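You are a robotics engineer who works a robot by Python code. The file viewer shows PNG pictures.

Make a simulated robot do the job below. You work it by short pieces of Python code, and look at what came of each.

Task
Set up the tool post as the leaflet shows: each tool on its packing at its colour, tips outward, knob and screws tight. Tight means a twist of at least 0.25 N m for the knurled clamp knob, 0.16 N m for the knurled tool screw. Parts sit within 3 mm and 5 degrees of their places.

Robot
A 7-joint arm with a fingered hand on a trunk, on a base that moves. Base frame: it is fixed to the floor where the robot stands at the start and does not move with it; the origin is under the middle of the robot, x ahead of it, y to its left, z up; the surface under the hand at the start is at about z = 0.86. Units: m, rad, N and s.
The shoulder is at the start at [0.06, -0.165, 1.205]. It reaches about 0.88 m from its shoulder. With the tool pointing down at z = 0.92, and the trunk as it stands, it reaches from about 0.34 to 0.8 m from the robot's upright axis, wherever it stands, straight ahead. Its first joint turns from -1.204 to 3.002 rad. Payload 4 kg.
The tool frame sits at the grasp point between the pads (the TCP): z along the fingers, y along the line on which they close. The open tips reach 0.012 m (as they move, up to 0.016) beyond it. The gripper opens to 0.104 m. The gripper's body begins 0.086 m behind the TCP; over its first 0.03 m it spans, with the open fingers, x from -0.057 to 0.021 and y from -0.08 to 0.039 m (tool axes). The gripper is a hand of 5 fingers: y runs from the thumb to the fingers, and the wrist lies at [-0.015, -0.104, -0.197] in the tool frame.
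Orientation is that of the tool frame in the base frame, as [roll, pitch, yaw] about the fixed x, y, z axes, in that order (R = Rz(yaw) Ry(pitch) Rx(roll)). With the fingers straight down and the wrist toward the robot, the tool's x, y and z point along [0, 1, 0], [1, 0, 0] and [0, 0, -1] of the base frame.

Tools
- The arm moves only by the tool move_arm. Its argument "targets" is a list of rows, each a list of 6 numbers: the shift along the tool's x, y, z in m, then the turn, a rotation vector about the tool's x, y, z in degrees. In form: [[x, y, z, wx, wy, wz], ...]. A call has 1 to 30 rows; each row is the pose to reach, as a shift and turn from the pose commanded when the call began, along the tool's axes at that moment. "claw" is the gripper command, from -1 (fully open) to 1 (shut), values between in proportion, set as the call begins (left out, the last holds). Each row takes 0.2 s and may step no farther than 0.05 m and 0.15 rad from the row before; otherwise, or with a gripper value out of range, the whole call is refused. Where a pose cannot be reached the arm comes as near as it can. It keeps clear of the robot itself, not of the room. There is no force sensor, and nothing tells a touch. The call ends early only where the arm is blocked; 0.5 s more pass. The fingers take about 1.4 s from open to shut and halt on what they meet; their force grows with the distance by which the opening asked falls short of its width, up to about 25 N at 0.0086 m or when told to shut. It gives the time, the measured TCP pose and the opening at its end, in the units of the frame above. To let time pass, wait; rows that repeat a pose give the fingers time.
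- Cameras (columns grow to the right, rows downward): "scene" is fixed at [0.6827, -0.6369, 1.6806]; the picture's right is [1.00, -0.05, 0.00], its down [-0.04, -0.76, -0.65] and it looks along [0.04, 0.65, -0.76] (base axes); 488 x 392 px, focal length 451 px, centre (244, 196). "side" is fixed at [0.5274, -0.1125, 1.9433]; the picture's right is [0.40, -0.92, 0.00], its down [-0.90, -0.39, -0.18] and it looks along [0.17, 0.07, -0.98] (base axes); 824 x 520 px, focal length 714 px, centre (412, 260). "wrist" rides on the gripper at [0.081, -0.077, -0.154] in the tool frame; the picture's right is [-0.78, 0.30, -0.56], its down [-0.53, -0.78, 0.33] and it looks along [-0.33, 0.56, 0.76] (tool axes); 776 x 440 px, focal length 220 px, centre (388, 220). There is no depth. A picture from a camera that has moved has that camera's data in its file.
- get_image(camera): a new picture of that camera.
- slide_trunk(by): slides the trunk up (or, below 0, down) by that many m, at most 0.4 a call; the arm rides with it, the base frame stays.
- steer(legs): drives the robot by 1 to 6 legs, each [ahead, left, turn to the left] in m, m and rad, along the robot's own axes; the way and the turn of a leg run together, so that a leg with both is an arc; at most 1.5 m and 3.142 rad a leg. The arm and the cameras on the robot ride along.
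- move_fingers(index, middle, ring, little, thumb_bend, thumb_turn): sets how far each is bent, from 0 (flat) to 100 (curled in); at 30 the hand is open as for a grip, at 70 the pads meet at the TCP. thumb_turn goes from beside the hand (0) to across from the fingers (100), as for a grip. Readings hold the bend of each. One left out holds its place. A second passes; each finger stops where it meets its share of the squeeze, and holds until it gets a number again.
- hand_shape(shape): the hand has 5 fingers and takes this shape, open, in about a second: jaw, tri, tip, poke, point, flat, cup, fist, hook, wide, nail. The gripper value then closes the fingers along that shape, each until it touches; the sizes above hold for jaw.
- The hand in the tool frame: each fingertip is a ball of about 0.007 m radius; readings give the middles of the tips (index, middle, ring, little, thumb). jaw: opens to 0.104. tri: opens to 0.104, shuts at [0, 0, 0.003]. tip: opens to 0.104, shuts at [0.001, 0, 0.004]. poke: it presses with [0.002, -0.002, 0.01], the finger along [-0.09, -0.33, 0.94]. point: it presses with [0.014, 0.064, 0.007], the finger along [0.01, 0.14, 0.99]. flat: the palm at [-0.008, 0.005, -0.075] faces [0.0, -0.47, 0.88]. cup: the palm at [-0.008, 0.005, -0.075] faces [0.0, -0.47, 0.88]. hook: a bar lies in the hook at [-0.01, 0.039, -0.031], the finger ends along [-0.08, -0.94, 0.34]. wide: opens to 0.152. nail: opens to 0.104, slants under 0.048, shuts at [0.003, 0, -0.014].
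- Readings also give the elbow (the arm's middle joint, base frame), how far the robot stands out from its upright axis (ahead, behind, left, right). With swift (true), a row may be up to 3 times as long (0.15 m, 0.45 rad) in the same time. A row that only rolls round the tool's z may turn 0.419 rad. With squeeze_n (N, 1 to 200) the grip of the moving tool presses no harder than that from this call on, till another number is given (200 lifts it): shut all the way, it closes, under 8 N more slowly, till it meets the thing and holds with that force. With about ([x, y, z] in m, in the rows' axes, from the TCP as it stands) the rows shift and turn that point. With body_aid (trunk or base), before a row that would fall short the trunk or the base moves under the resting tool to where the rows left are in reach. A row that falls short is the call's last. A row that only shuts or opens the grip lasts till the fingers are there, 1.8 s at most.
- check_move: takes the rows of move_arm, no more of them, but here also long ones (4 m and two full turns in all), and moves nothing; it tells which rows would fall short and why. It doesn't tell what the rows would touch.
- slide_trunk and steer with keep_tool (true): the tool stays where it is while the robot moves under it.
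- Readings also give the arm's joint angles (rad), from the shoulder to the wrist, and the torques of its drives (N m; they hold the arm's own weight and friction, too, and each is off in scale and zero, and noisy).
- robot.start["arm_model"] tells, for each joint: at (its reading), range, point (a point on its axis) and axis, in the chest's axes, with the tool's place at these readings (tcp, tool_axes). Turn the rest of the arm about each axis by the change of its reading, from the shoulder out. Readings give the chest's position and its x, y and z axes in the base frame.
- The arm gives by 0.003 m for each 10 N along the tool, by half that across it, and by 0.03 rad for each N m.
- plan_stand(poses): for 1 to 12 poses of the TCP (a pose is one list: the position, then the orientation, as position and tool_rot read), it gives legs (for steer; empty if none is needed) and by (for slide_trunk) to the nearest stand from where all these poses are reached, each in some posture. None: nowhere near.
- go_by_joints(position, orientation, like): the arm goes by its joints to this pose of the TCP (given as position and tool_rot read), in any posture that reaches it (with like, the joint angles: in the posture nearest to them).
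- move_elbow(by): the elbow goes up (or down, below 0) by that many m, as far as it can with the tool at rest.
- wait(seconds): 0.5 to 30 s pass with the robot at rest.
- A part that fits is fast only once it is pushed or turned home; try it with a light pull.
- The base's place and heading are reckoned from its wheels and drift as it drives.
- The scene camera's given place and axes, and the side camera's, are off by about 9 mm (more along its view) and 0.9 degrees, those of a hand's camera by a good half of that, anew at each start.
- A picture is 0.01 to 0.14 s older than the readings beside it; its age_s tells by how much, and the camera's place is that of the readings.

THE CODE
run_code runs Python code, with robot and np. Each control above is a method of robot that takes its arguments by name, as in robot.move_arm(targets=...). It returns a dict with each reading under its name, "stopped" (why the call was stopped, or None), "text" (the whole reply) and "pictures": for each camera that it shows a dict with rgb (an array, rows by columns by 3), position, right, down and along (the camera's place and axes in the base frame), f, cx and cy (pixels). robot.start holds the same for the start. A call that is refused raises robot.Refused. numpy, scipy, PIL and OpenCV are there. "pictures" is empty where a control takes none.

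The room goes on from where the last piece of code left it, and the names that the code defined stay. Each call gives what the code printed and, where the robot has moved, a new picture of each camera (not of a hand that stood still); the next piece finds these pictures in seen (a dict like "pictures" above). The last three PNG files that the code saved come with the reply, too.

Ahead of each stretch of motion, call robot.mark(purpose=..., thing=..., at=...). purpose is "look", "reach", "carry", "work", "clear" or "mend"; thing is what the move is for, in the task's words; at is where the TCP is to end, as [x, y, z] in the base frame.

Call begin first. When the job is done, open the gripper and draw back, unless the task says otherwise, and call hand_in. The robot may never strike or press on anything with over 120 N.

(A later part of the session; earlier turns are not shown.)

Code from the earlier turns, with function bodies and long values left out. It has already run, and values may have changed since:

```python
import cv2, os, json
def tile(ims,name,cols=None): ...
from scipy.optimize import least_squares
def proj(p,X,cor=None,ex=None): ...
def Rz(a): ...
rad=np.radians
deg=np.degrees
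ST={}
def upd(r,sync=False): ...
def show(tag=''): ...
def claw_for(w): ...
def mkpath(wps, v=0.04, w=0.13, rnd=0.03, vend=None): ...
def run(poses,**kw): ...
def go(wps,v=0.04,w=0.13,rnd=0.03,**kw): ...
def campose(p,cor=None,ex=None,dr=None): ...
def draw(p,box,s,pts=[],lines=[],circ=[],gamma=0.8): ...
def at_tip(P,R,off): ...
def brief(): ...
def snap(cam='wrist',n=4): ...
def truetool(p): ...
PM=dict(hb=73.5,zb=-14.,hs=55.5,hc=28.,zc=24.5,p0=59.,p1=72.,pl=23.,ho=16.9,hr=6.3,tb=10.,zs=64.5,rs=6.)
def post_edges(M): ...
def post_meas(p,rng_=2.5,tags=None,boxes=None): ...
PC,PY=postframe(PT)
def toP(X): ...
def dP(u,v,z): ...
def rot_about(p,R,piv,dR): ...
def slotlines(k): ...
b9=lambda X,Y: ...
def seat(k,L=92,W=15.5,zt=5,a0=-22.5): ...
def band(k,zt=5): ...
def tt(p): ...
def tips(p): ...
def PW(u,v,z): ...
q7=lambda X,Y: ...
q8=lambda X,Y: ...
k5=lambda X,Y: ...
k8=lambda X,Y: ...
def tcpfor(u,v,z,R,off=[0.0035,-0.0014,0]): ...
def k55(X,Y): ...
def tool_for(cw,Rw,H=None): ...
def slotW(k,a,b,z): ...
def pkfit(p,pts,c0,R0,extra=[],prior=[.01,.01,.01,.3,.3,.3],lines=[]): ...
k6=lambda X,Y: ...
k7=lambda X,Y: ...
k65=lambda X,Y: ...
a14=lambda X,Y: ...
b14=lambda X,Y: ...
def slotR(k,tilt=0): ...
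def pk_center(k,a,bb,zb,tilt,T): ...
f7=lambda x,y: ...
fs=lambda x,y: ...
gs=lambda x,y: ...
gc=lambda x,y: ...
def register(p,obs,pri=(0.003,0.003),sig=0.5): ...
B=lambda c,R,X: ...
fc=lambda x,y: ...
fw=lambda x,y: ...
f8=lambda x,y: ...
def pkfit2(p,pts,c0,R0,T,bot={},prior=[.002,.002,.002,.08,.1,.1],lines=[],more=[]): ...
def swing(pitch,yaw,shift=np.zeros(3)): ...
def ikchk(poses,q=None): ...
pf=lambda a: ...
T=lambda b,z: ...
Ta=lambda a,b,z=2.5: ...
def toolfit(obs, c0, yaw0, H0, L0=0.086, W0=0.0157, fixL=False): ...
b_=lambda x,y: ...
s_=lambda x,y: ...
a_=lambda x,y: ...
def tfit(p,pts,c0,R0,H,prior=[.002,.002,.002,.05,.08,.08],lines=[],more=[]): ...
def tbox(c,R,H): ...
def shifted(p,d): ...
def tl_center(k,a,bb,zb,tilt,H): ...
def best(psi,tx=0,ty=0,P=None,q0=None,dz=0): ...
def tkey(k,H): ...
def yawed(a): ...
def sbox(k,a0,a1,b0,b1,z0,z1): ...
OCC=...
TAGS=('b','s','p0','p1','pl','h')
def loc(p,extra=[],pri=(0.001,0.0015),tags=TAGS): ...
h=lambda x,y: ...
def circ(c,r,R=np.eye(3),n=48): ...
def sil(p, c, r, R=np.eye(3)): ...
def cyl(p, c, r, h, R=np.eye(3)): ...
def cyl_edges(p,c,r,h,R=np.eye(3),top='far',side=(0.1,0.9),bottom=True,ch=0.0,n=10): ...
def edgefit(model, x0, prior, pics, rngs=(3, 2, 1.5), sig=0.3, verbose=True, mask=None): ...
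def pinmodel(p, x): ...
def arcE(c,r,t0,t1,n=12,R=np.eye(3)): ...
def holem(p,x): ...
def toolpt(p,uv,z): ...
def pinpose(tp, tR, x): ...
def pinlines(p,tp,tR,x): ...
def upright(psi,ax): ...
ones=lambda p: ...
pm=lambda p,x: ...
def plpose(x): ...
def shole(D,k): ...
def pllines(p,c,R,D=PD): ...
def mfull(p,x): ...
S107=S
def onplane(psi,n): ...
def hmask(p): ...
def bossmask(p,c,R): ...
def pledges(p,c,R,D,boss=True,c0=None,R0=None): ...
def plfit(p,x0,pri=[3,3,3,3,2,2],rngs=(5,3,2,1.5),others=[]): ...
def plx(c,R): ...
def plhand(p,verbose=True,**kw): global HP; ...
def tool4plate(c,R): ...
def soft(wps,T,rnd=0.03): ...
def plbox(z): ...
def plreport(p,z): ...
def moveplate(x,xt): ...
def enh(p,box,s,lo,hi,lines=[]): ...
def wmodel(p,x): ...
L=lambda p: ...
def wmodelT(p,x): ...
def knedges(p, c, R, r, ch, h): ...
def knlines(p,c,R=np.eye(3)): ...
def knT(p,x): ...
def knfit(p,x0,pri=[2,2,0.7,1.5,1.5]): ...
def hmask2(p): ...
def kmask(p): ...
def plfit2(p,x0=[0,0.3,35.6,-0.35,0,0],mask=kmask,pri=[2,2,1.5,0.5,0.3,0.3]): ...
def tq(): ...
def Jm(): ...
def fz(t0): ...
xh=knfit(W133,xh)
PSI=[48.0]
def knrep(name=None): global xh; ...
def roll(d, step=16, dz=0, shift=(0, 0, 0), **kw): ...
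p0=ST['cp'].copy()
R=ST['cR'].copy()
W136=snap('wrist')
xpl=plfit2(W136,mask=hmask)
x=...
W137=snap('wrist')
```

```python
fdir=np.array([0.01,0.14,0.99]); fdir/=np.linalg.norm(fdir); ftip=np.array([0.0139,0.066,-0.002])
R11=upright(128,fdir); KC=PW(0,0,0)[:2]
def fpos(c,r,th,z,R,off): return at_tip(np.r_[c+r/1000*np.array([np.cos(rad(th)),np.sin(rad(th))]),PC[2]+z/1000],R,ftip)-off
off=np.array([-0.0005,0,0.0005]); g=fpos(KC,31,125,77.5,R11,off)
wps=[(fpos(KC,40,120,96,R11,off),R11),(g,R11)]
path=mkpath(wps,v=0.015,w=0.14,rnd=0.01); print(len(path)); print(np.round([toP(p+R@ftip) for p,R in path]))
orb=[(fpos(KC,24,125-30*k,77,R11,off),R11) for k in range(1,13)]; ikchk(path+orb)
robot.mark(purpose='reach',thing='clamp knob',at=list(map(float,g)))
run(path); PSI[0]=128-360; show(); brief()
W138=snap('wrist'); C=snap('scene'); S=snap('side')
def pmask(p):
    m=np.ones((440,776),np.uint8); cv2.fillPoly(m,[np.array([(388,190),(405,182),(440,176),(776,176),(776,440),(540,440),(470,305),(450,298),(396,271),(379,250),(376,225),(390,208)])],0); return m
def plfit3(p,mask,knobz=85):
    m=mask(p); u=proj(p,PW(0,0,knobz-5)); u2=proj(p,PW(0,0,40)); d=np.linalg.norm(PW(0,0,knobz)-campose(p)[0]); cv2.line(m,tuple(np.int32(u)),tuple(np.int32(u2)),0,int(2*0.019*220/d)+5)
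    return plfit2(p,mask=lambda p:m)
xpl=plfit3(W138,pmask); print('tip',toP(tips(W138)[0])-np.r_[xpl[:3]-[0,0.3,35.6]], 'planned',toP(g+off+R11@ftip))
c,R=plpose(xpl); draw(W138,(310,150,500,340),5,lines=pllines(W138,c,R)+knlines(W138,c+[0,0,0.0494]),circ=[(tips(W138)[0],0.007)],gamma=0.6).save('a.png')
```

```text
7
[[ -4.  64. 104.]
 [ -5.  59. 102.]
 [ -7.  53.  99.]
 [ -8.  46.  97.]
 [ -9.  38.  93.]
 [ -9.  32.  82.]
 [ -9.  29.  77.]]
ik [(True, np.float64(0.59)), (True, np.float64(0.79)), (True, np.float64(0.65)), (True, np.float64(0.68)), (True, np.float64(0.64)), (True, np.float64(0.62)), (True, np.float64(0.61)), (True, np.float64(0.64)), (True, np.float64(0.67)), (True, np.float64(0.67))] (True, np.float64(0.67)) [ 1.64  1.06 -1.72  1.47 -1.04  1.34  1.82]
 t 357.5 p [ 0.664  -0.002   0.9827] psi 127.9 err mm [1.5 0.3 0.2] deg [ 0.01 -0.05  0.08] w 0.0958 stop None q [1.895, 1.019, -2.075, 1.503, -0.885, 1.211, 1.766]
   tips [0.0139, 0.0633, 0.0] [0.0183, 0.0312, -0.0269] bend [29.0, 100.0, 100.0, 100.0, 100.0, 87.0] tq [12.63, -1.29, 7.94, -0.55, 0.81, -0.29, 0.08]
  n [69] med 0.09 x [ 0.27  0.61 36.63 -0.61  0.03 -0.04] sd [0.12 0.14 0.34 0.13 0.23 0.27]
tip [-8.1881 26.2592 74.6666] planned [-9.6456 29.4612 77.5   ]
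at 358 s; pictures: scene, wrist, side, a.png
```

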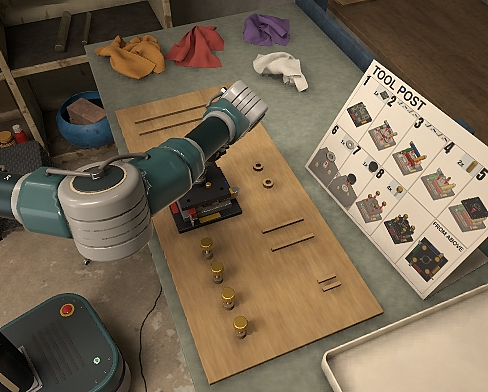

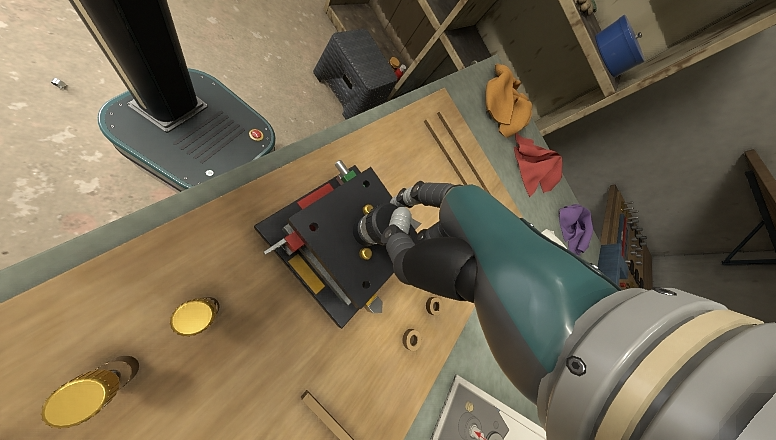

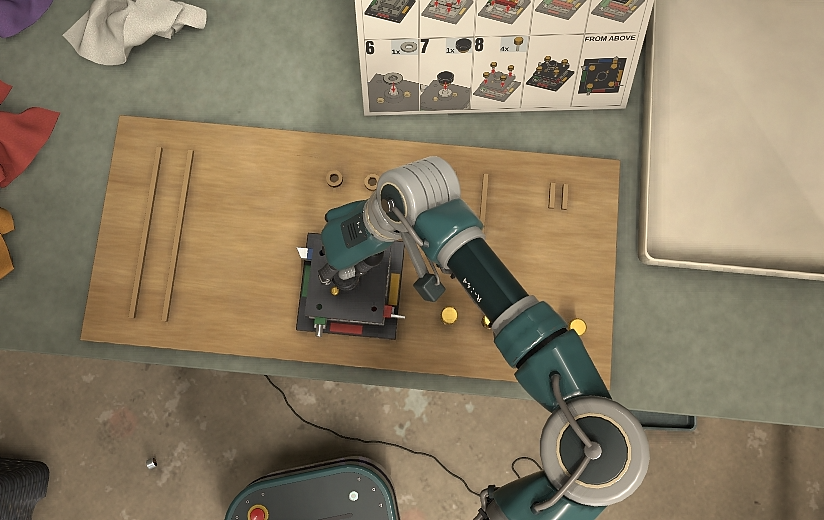

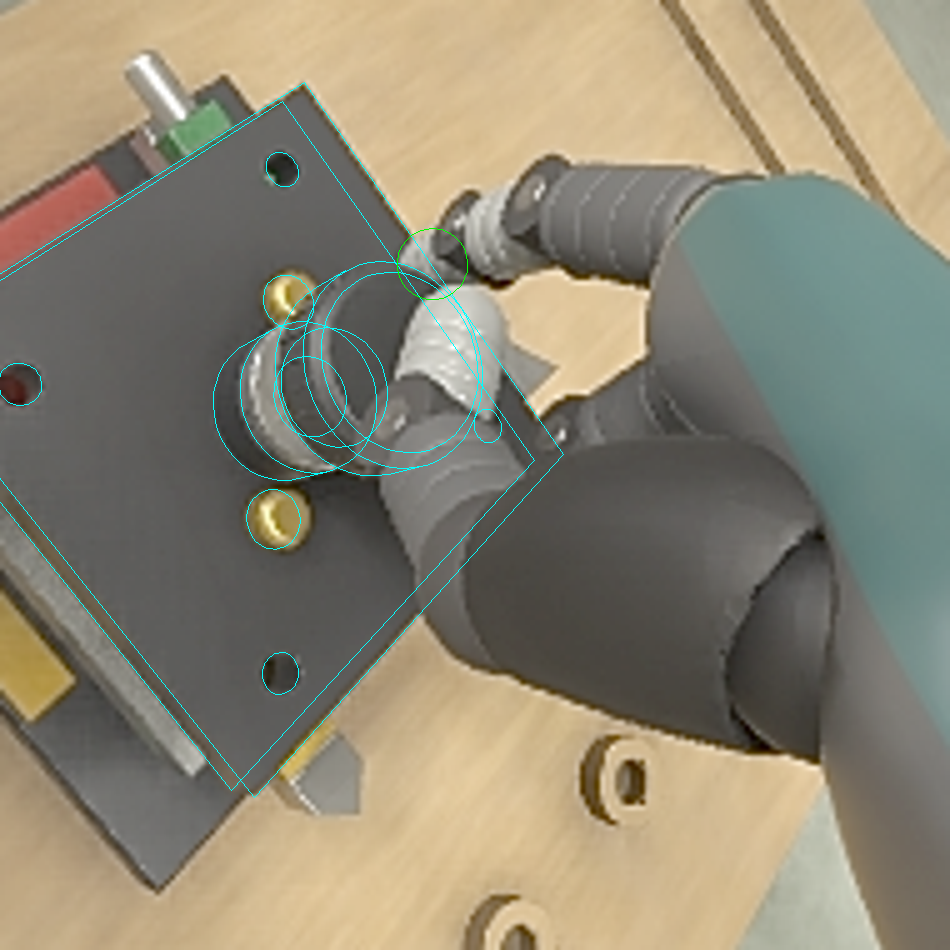

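```python
ftip=np.array(ST['r']['fingertips'][0]); tipW=tips(W138)[0]-dP(*(xpl[:3]-[0,0.3,35.6])); off=tipW-(ST['cp']+R11@ftip); print(off*1000)
d=tipW[:2]-KC; th0=deg(np.arctan2(d[1],d[0])); print(th0)
def orbit(c,r,th0,n,z0,z1,R,off,per=12,rin=None):
    rows=[]
    for k in range(1,n+1):
        rr=r if (rin is None or k>1) else rin
        rows.append((fpos(c,rr,th0-360/per*(k-0.5),z0+(z1-z0)*k/n,R,off),R))
    return rows,th0-360/per*(n-0.5)
rows,th1=orbit(KC,24,th0,13,76.3,74.5,R11,off,rin=24.5)
robot.mark(purpose='work',thing='clamp knob',at=list(map(float,rows[-1][0])))
run(rows); show(); brief()
W139=snap('wrist'); C=snap('scene'); S=snap('side'); xpl=plfit3(W139,pmask); t_=toP(tips(W139)[0])-np.r_[xpl[:3]-[0,0.3,35.6]]; print('tip',t_,np.hypot(*t_[:2]))
def knz(p,xpl,z0,mask=pmask):
    x=edgefit(lambda p,x:knedges(p,PW(*x[:3]),np.eye(3),19.0,2.0,13.2),[xpl[0],xpl[1]-0.3,z0+xpl[2]-35.6],[0.1,0.1,3],[p],mask=mask,rngs=(2.5,2,1.5)); print('  knob top rel %.2f'%(x[2]-xpl[2]+35.6)); return x
xpl0=plfit3(W138,pmask); x0=knz(W138,xpl0,85); x=knz(W139,xpl,83)
tile([draw(W138,(345,190,425,270),11,lines=knlines(W138,PW(*x0)),gamma=0.5),draw(W139,(345,190,425,270),11,lines=knlines(W139,PW(*x)),gamma=0.5)],'a.png')
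```

```text
[-0.0085 -0.325  -0.7313]
124.19002406491434
 t 360.6 p [ 0.67   -0.0017  0.9823] psi 127.9 err mm [-0.1  0.7 -0.1] deg [0.01 0.01 0.08] w 0.0002 stop None q [1.868, 1.011, -2.051, 1.471, -0.888, 1.222, 1.751]
   tips [0.0135, 0.0645, -0.0008] [0.0183, 0.0312, -0.0269] bend [28.0, 100.0, 100.0, 100.0, 100.0, 87.0] tq [13.59, -1.74, 8.0, -0.9, 0.79, -0.24, 0.05]
  n [69] med 0.06 x [ 0.11 -0.29 36.53 -0.51  0.02 -0.01] sd [0.11 0.15 0.35 0.13 0.23 0.26]
tip [-1.9959 26.1694 74.7182] 26.24540373977042
  n [69] med 0.09 x [ 0.27  0.61 36.63 -0.61  0.03 -0.04] sd [0.12 0.14 0.34 0.13 0.23 0.27]
  n [16] med 0.17 x [ 0.71  0.3  87.13] sd [0.25 0.1  0.44]
  knob top rel 86.10
  n [17] med 0.18 x [ 0.64 -0.59 86.96] sd [0.25 0.1  0.43]
  knob top rel 86.04
at 361 s; pictures: scene, wrist, side, a.png
```

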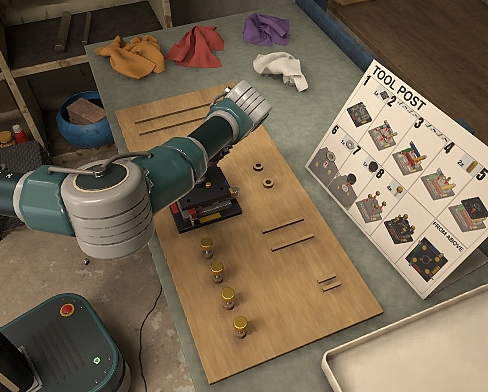

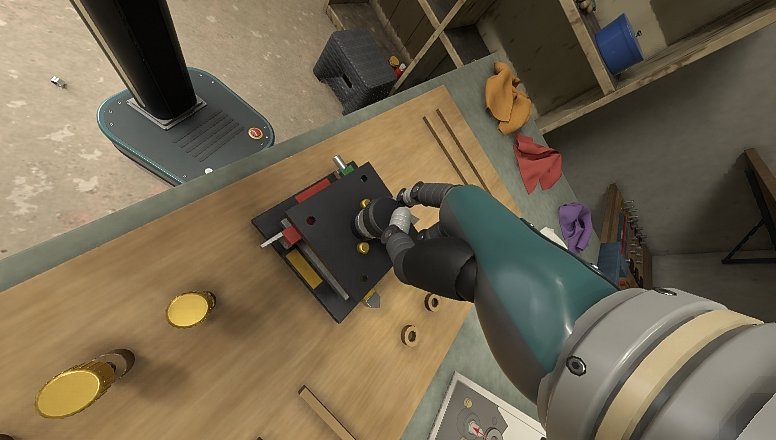

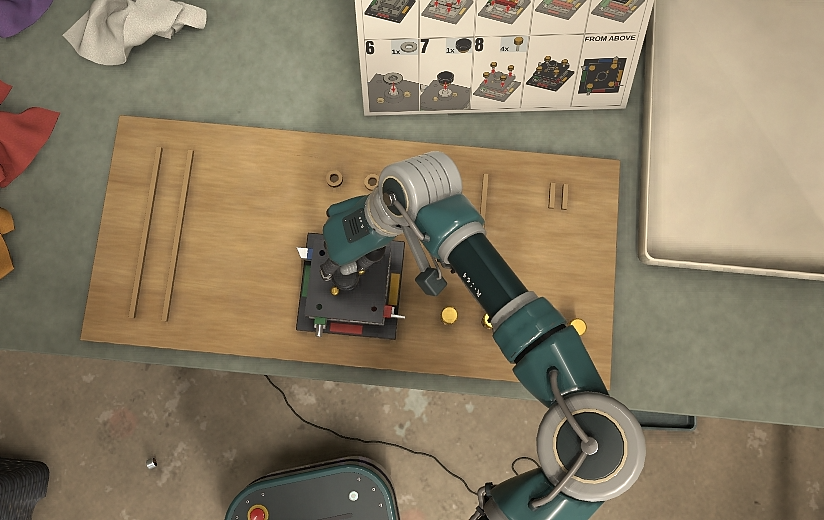

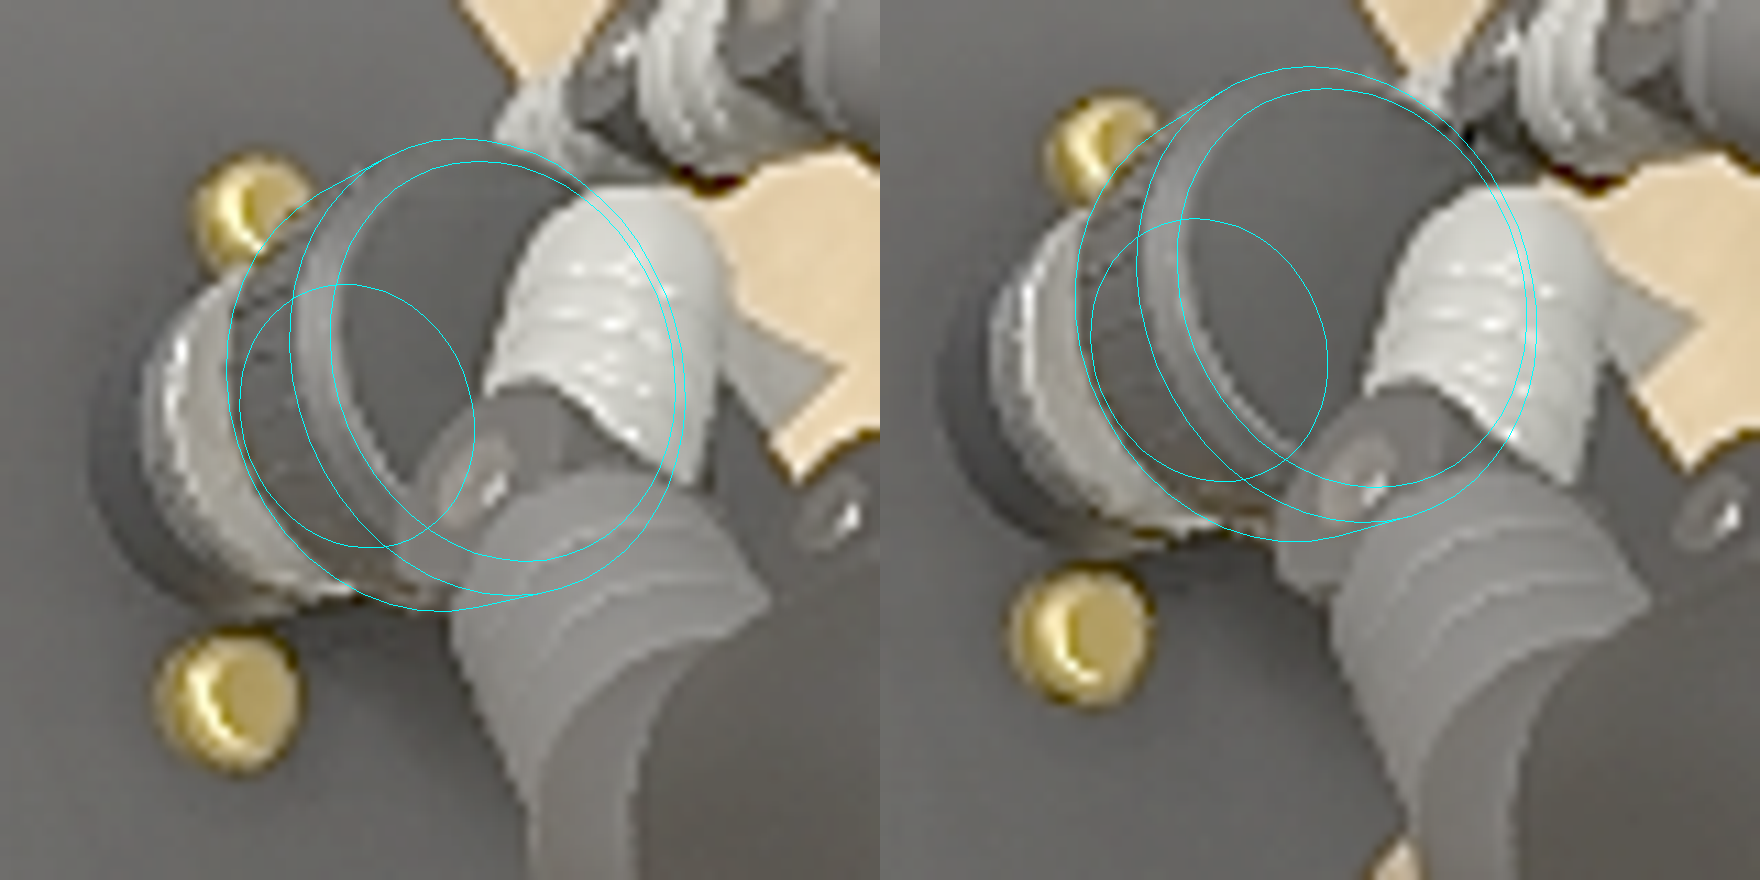

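```python
def tqavg(n=6):
    out=[]
    for i in range(n):
        r=robot.get_image(camera='scene')
        if 'joint torques' in r: out.append(r['joint torques'])
    return np.array(out)
print(tqavg(3))
th=th1
for k in range(4):
    rows=[(fpos(KC,21,th-30*j,74.5,R11,off),R11) for j in (1,2,3)]; th-=90
    run(rows); t=np.array(ST['r']['fingertips'][0]); n=R11.T@np.array([np.cos(rad(th)),np.sin(rad(th)),0])
    print('th %.0f'%th,'radial in tool',np.round(n,2),'defl',np.round((t-ftip)*1000,1),'err',np.round(R11.T@(ST['p']-ST['cp'])*1000,1),'tq',tq(),ST['r']['bend'][0])
th1=th
W140=snap('wrist'); xpl=plfit3(W140,pmask); x=knz(W140,xpl,84)
```

```text
[]
th -341 radial in tool [-0.95 -0.32  0.05] defl [-2.8 -4.4  0.7] err [-0.2 -0.7 -0.1] tq [13.   -1.88  7.27 -0.62  0.84  0.51 -0.05] 31.0
th -431 radial in tool [ 0.32 -0.94  0.13] defl [ 1.1 -3.6  1.3] err [-0.9 -2.7  0.2] tq [11.75 -4.44  8.42 -0.11  1.72 -0.3   0.11] 31.0
th -521 radial in tool [ 0.95  0.32 -0.05] defl [ 0.2  7.1 -4.1] err [-1.   0.9 -1.2] tq [11.46 -2.03  8.22 -1.43  1.07 -0.42  0.02] 22.0
th -611 radial in tool [-0.32  0.94 -0.13] defl [-0.2  3.1 -0.7] err [-0.8  0.8 -0.4] tq [13.53 -0.76  7.88 -1.48  0.25 -0.25 -0.02] 26.0
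  n [69] med 0.11 x [ 0.12  0.78 35.81 -0.57  0.01 -0.01] sd [0.12 0.15 0.35 0.14 0.22 0.27]
  n [16] med 0.17 x [ 0.23  0.48 85.48] sd [0.25 0.1  0.41]
  knob top rel 85.27
at 365 s; pictures: scene, wrist, side
```

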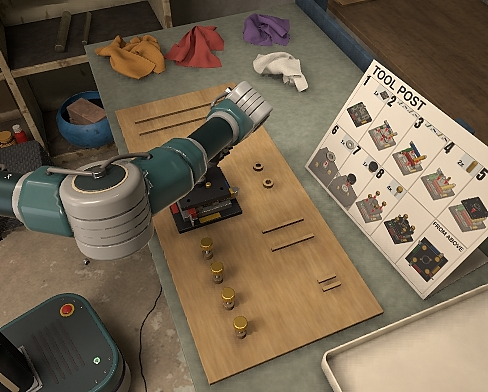

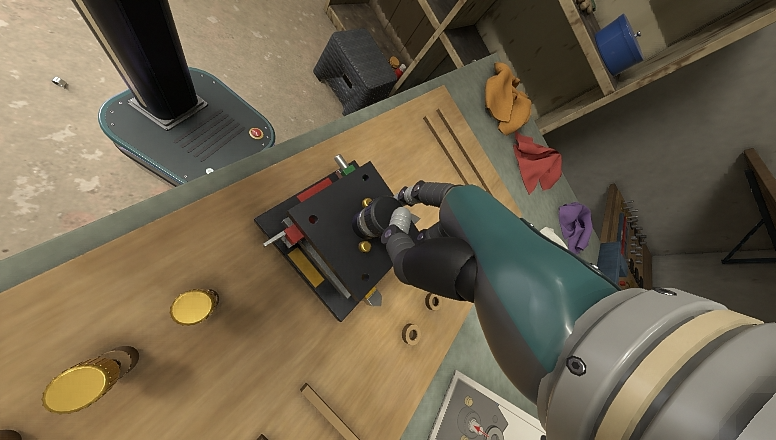

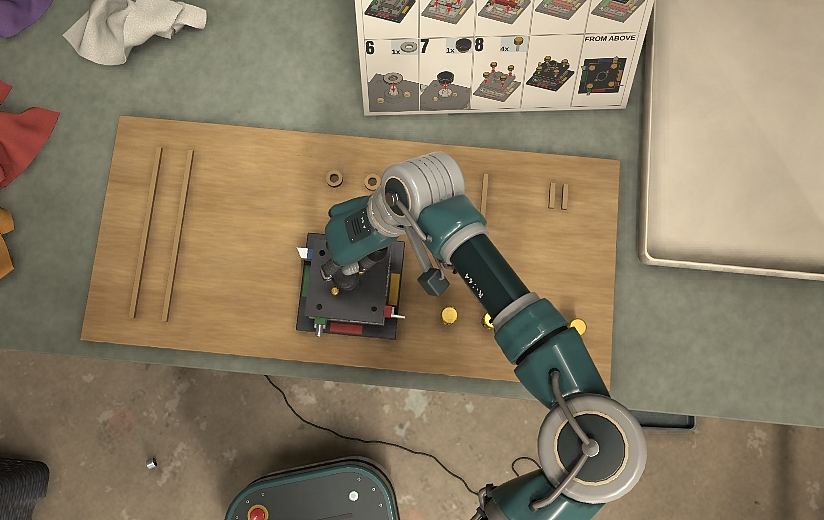

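```python
rows=[(fpos(KC,17,th1-30*j,74.8-0.08*j,R11,off),R11) for j in range(1,13)]; th1-=360
run(rows); show(); t=np.array(ST['r']['fingertips'][0]); print('defl',np.round((t-ftip)*1000,1),tq())
W141=snap('wrist'); xpl=plfit3(W141,pmask); x=knz(W141,xpl,83.5)
draw(W141,(340,180,430,270),10,lines=knlines(W141,PW(*x)),gamma=0.5).save('a.png')
```

```text
t 368.2 p [ 0.6719 -0.0085  0.9821] psi 127.9 err mm [-0.5  0.5  0.4] deg [ 0.01 -0.1   0.09] w 0.0 stop None q [1.892, 1.019, -2.079, 1.47, -0.874, 1.23, 1.733]
defl [-1.5  7.8 -2.4] [13.43 -0.89  7.54 -1.55  0.43 -0.38  0.04]
  n [71] med 0.11 x [ 0.79  0.75 35.51 -0.56  0.   -0.01] sd [0.12 0.17 0.37 0.13 0.22 0.27]
  n [14] med 0.13 x [ 1.23  0.45 83.94] sd [0.23 0.1  0.43]
  knob top rel 84.03
at 368 s; pictures: scene, wrist, side, a.png
```

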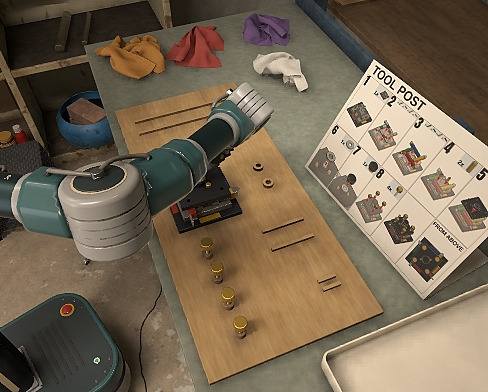

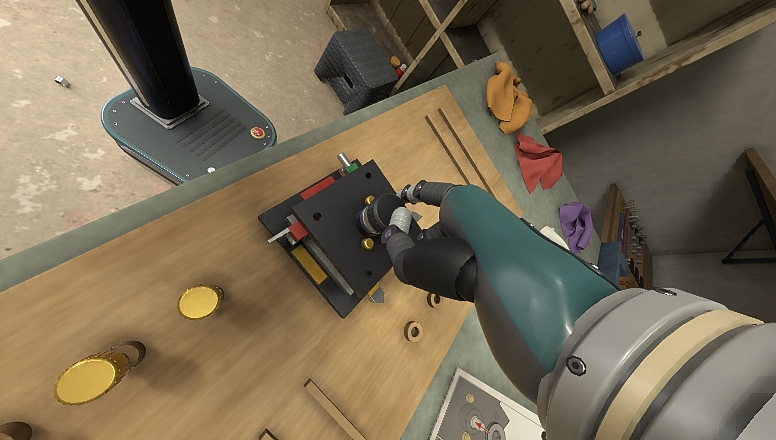

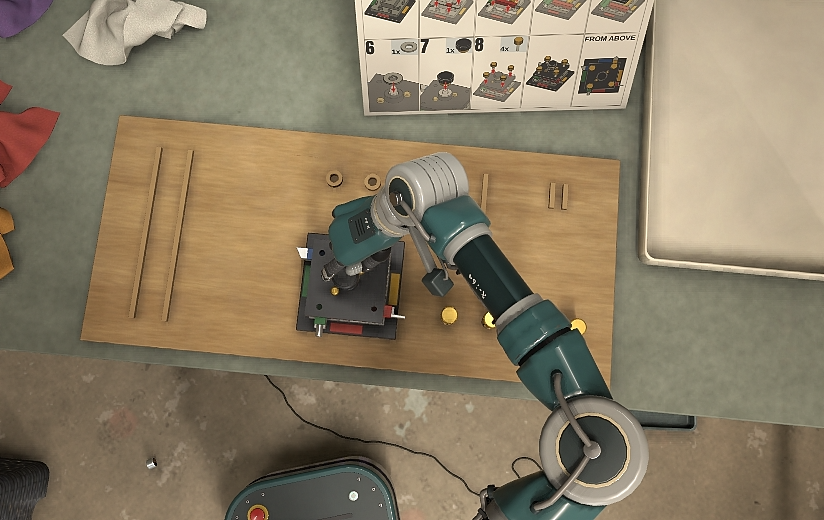

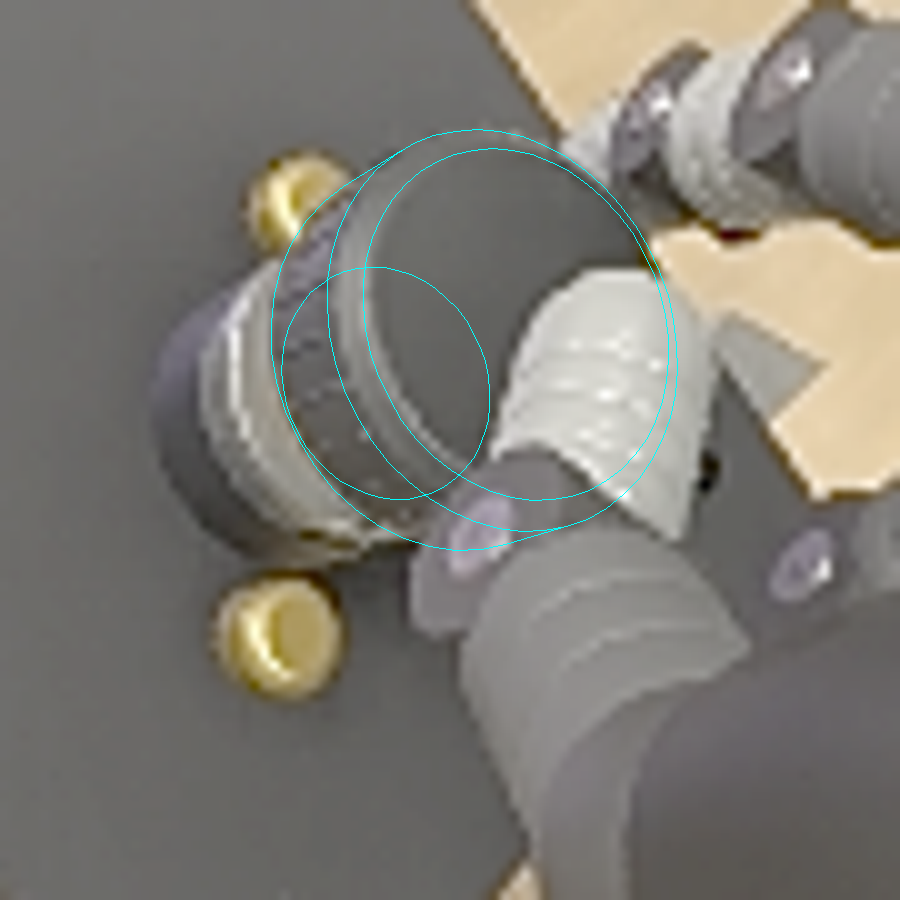

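```python
rows=[(fpos(KC,18,th1-30*j,73.8-0.12*j,R11,off),R11) for j in range(1,25)]; th1-=720
run(rows,squeeze_n=200); show(); t=np.array(ST['r']['fingertips'][0]); print('defl',np.round((t-ftip)*1000,1),tq(),ST['r']['bend'])
W142=snap('wrist'); xpl=plfit3(W142,pmask); x=knz(W142,xpl,81)
draw(W142,(340,180,430,270),10,lines=knlines(W142,PW(*x)),gamma=0.5).save('a.png')
```

```text
t 373.5 p [ 0.6707 -0.0073  0.9776] psi 127.9 err mm [-1.4  0.8 -1.2] deg [ 0.01 -0.1   0.09] w 0.0 stop None q [1.847, 1.025, -2.035, 1.47, -0.901, 1.227, 1.742]
defl [-2.8  6.1 -2.1] [13.96 -0.65  8.4  -1.8   0.61 -0.21  0.09] [23.0, 100.0, 100.0, 100.0, 100.0, 87.0]
  n [70] med 0.11 x [ 0.12  1.47 36.43 -0.61 -0.05 -0.02] sd [0.11 0.17 0.36 0.13 0.23 0.27]
  n [14] med 0.20 x [ 0.15  1.17 82.82] sd [0.11 0.1  0.42]
  knob top rel 81.99
at 374 s; pictures: scene, wrist, side, a.png
```

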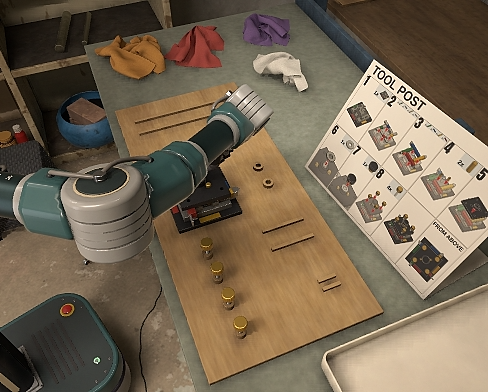

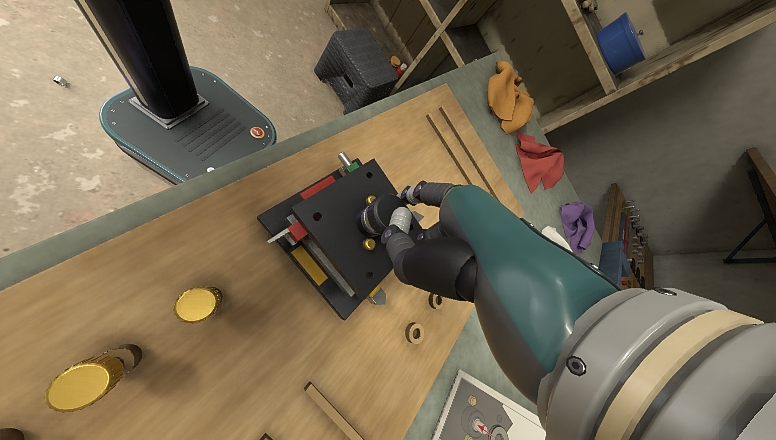

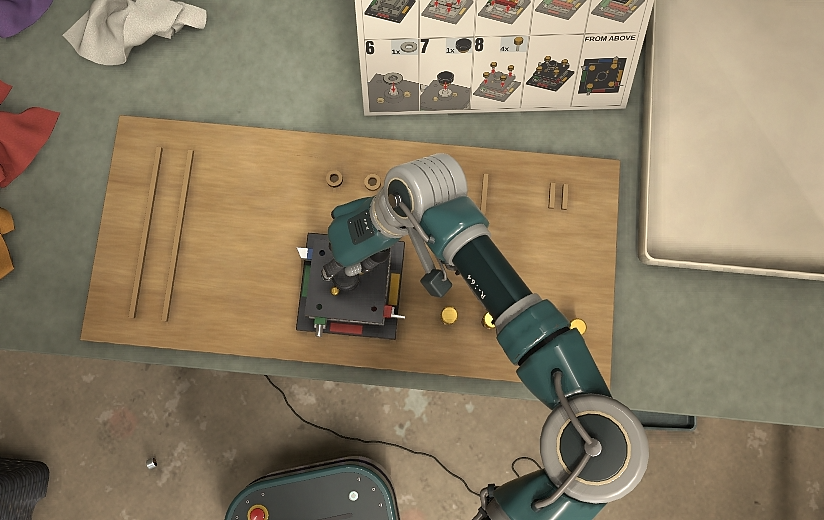

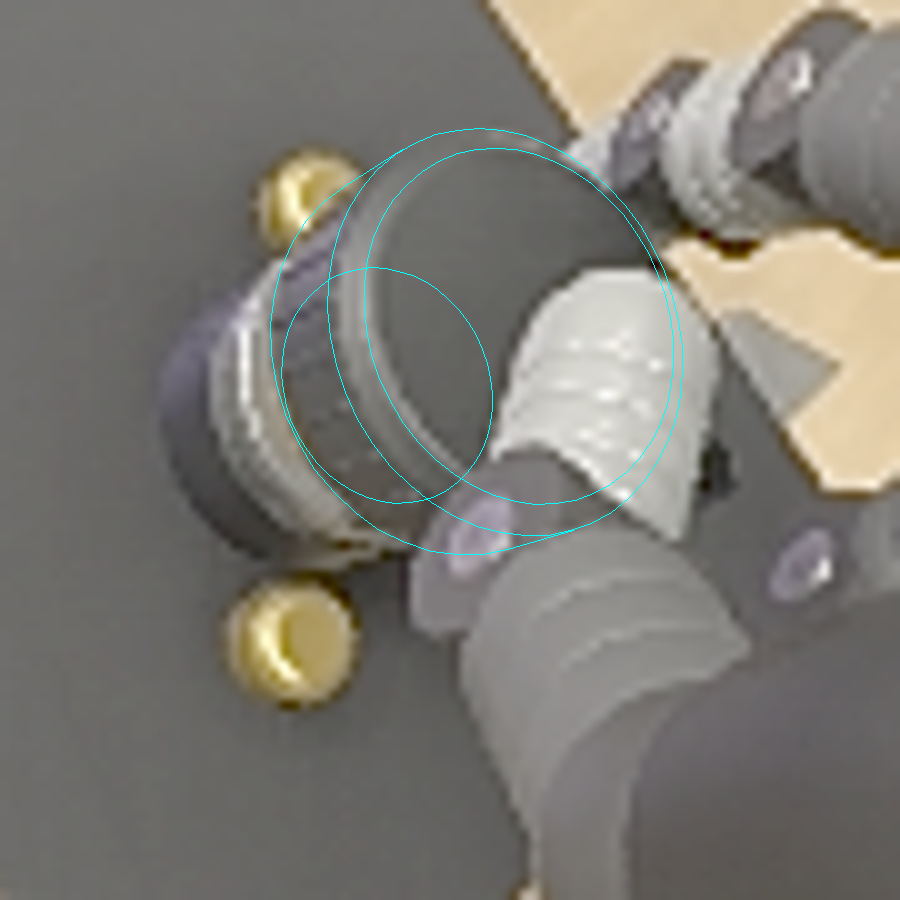

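```python
rows=[(fpos(KC,15,th1-30*j,71.0-0.1*j,R11,off),R11) for j in range(1,25)]; th1-=720
run(rows); show(); t=np.array(ST['r']['fingertips'][0]); print('defl',np.round((t-ftip)*1000,1),tq(),ST['r']['bend'])
W143=snap('wrist'); xpl=plfit3(W143,pmask,80); x=knz(W143,xpl,79.5)
draw(W143,(340,180,430,270),10,lines=knlines(W143,PW(*x)),gamma=0.5).save('a.png')
```

```text
t 378.9 p [ 0.6657 -0.0165  0.9734] psi 130.1 err mm [-7.4 -5.6 -3.1] deg [-0.01  0.22 -2.15] w 0.0 stop None q [1.869, 1.018, -2.079, 1.47, -0.876, 1.239, 1.698]
defl [10.2  1.6 -2.2] [18.53 -3.1  13.23 -5.28  0.59 -3.04  0.19] [26.0, 100.0, 100.0, 100.0, 99.0, 87.0]
  n [69] med 0.07 x [ 2.63  1.81 36.24 -0.58  0.03 -0.03] sd [0.11 0.15 0.34 0.13 0.22 0.27]
  n [14] med 0.16 x [ 2.71  1.5  82.25] sd [0.2  0.1  0.44]
  knob top rel 81.62
at 379 s; pictures: scene, wrist, side, a.png
```

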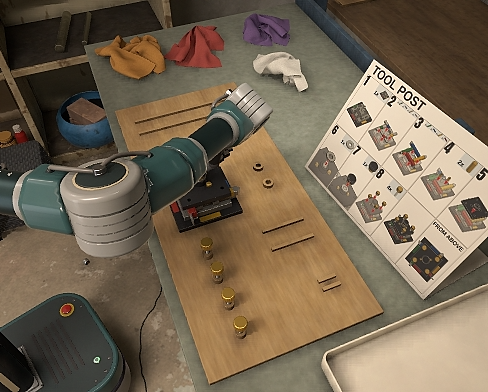

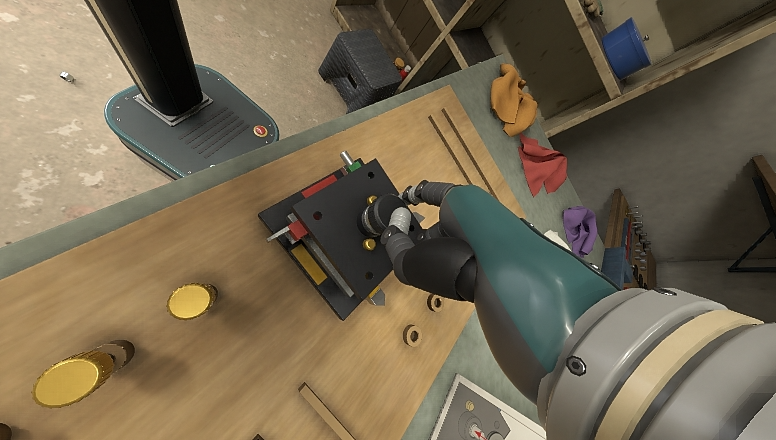

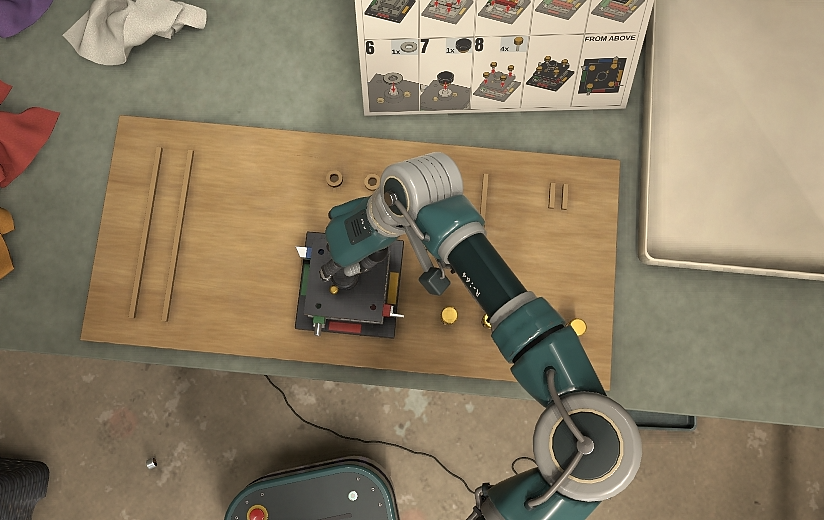

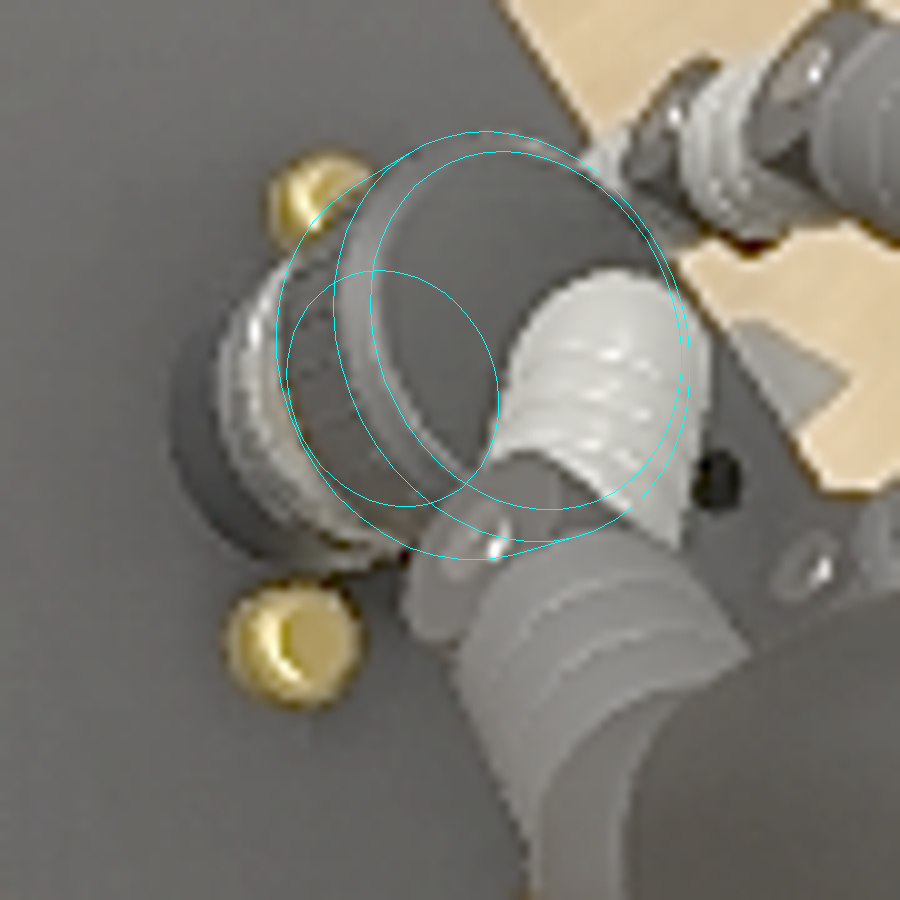

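```python
t_=toP(tips(W143)[0])-np.r_[xpl[:3]-[0,0.3,35.6]]; tha=deg(np.arctan2(t_[1],t_[0])+PY); print(t_,tha,th1%360)
S143=snap('side')
rows=[(fpos(KC,21,(tha+th1%360)/2+5,69,R11,off),R11),(fpos(KC,28,tha,70,R11,off),R11),(fpos(KC,33,tha,73,R11,off),R11)]
robot.mark(purpose='clear',thing='clamp knob',at=list(map(float,rows[-1][0])))
run(rows); show(); brief()
W144=snap('wrist'); S=snap('side'); C=snap('scene'); xpl=plfit3(W144,pmask,80); x=knz(W144,xpl,81)
Lb=[[PW(74.4*i,74.4*j,-14) for i,j in [(1,1),(-1,1),(-1,-1),(1,-1),(1,1)]]]+pllines(S,*plpose([0,0.3,35.6,-0.4,0,0]))[:6]
tile([draw(S,(285,220,415,350),7,lines=Lb,gamma=0.6),draw(S107,(285,220,415,350),7,lines=Lb[:1],gamma=0.6)],'a.png')
uv=proj(C,PW(0,0,40)).astype(int); draw(C,(uv[0]-45,uv[1]-40,uv[0]+50,uv[1]+55),10,lines=Lb,gamma=0.6).save('b.png')
```

```text
[-13.3249  17.423   70.1192] 144.280026848411 109.19002406491427
 t 380.2 p [ 0.652  -0.0068  0.9807] psi 127.9 err mm [ 0.8 -1.  -0.2] deg [ 0.01 -0.05  0.08] w 0.096 stop None q [1.904, 1.047, -2.08, 1.564, -0.906, 1.19, 1.796]
   tips [0.0141, 0.0622, 0.0003] [0.0183, 0.0312, -0.0269] bend [29.0, 100.0, 100.0, 100.0, 99.0, 87.0] tq [12.92, -2.23, 8.1, -0.89, 0.96, -0.21, 0.06]
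  n [54] med 0.29 x [ 0.9  -0.01 38.24 -0.26  2.04  0.03] sd [0.21 0.22 0.5  0.19 0.53 0.29]
  n [11] med 0.47 x [ 0.88 -0.3  80.22] sd [0.11 0.1  0.55]
  knob top rel 77.58
at 380 s; pictures: scene, wrist, side, a.png, b.png
```

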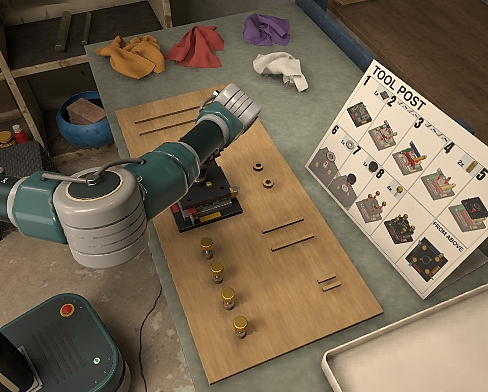

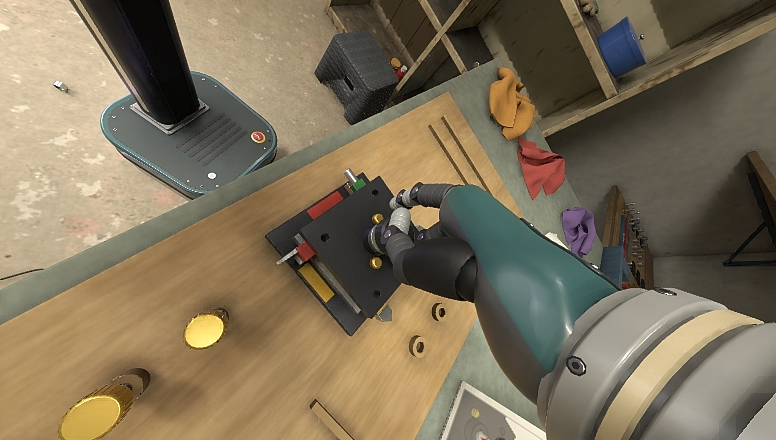

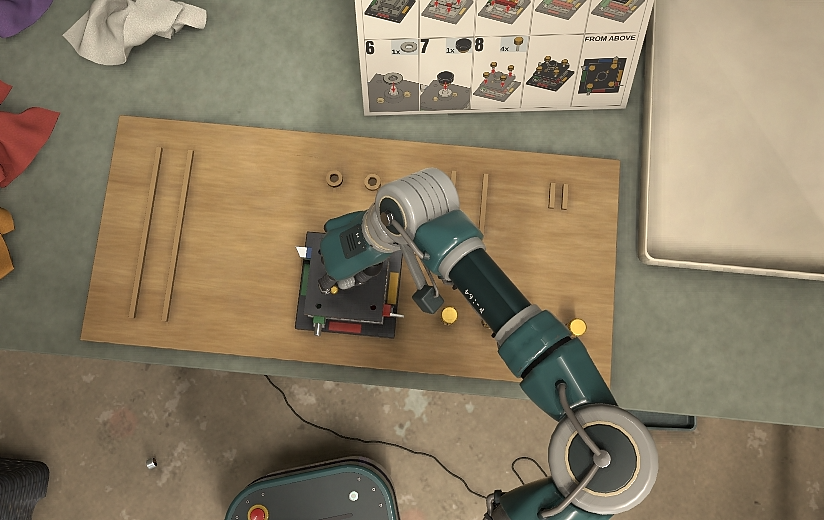

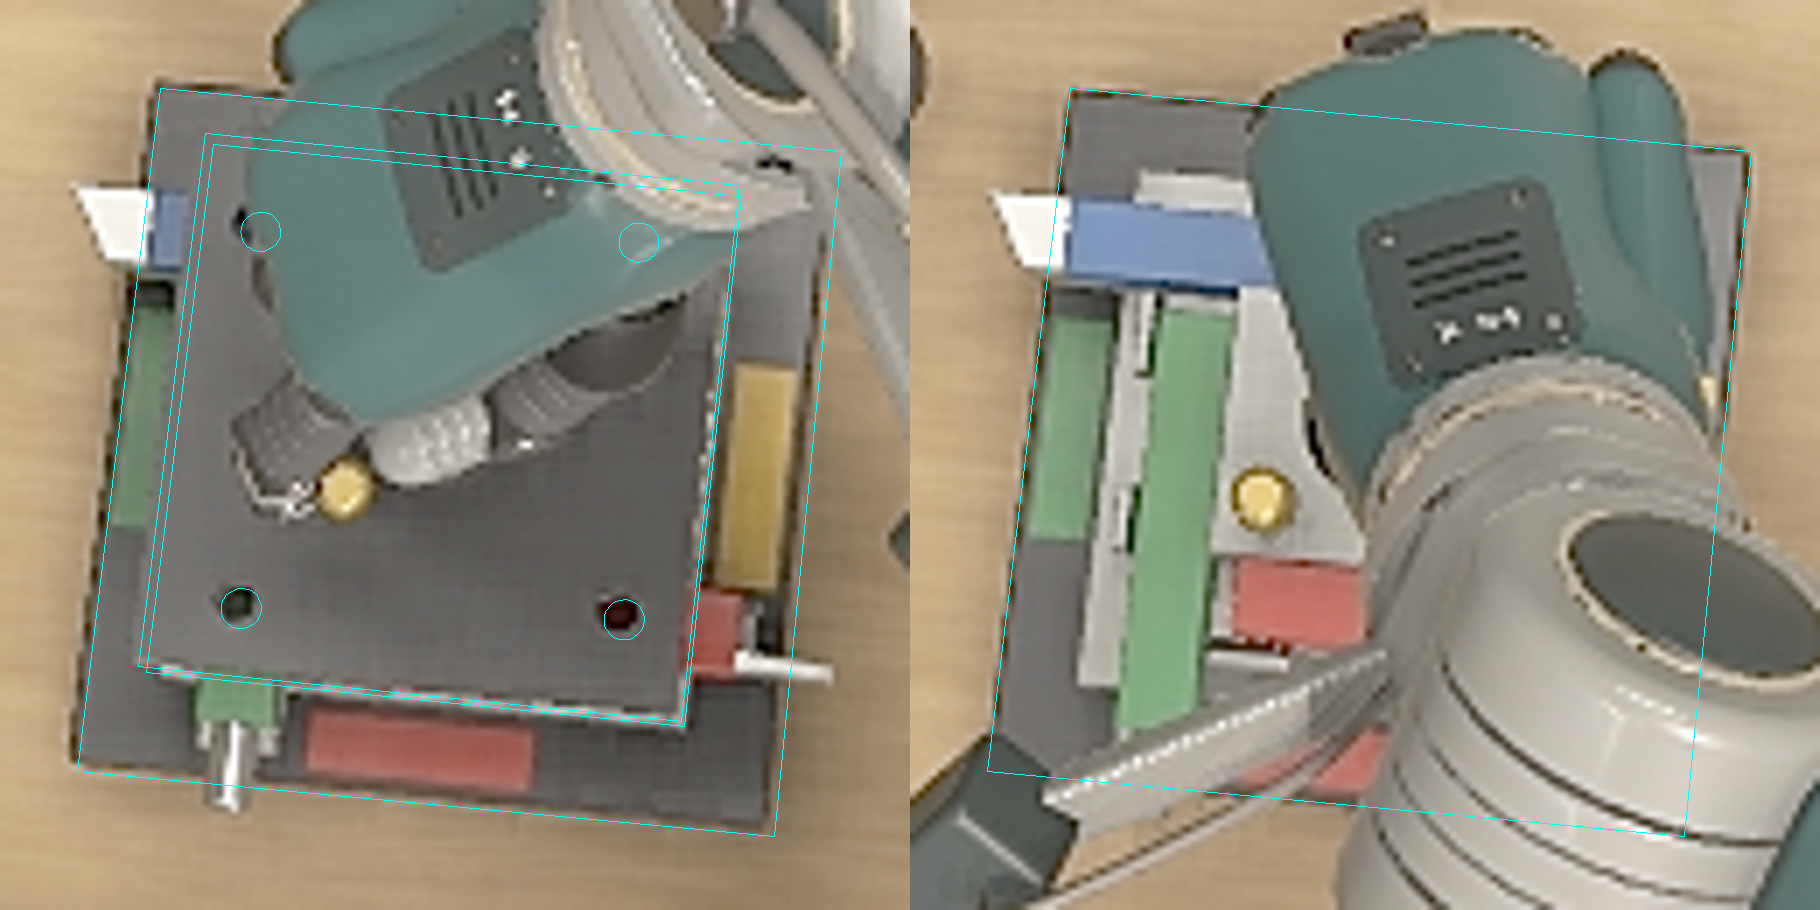

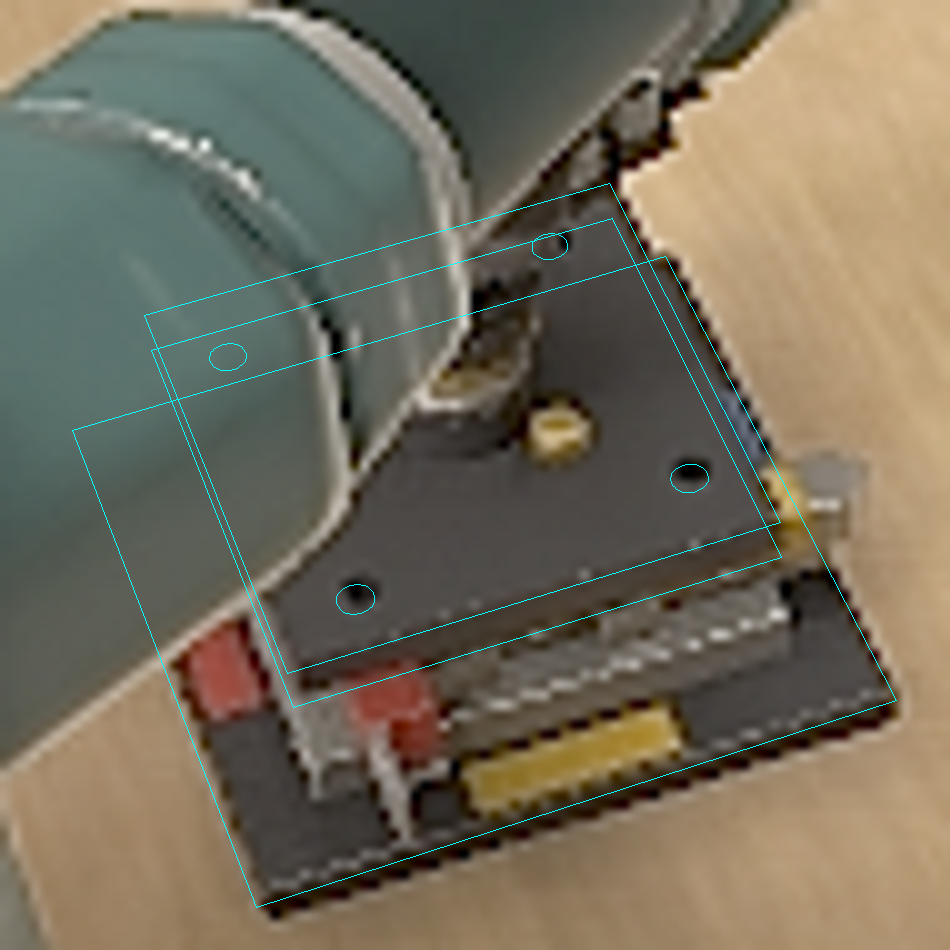

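```python
def postshift(p,extra,rngs=(3,2,1.5)):
    global PC,PY
    PC0,PY0=PC.copy(),PY; X=post_edges(PM)[0]; x=np.zeros(3)
    for rg in rngs:
        PC=PC0+Rz(PY0)@[x[0]/1000,x[1]/1000,0]; PY=PY0+rad(x[2]); i,uv,n=post_meas(p,rg,tags=TAGS,boxes=OCC+extra)
        f=lambda y:((proj(p,PC0+Rz(PY0)@[y[0]/1000,y[1]/1000,0]+X[i]@Rz(PY0+rad(y[2])).T)-uv)*n).sum(1)/0.3
        s=least_squares(f,x,loss='cauchy',f_scale=0.7); x=s.x
    PC,PY=PC0,PY0; print(len(i),np.round(x,2),'med',np.median(abs(s.fun))*0.3); return x
a=postshift(S107,[]); b=postshift(S,plbox(36)); b2=postshift(S143,plbox(36)); c_=postshift(C,plbox(36))
for p in (W143,W144): p['ex']=np.zeros(6); postshift(p,plbox(36))
```

```text
204 [0.19 0.   0.01] med 0.3383380384194154
112 [ 1.81  2.13 -0.22] med 0.28068016745217156
121 [ 2.21  2.13 -0.28] med 0.33889819685680983
99 [ 1.84  2.08 -0.33] med 0.2184187235736228
90 [ 3.5   2.08 -0.39] med 0.1231624698085505
59 [ 1.83  0.31 -0.11] med 0.06563657719096241
at 380 s; pictures: none, as the robot has not moved
```

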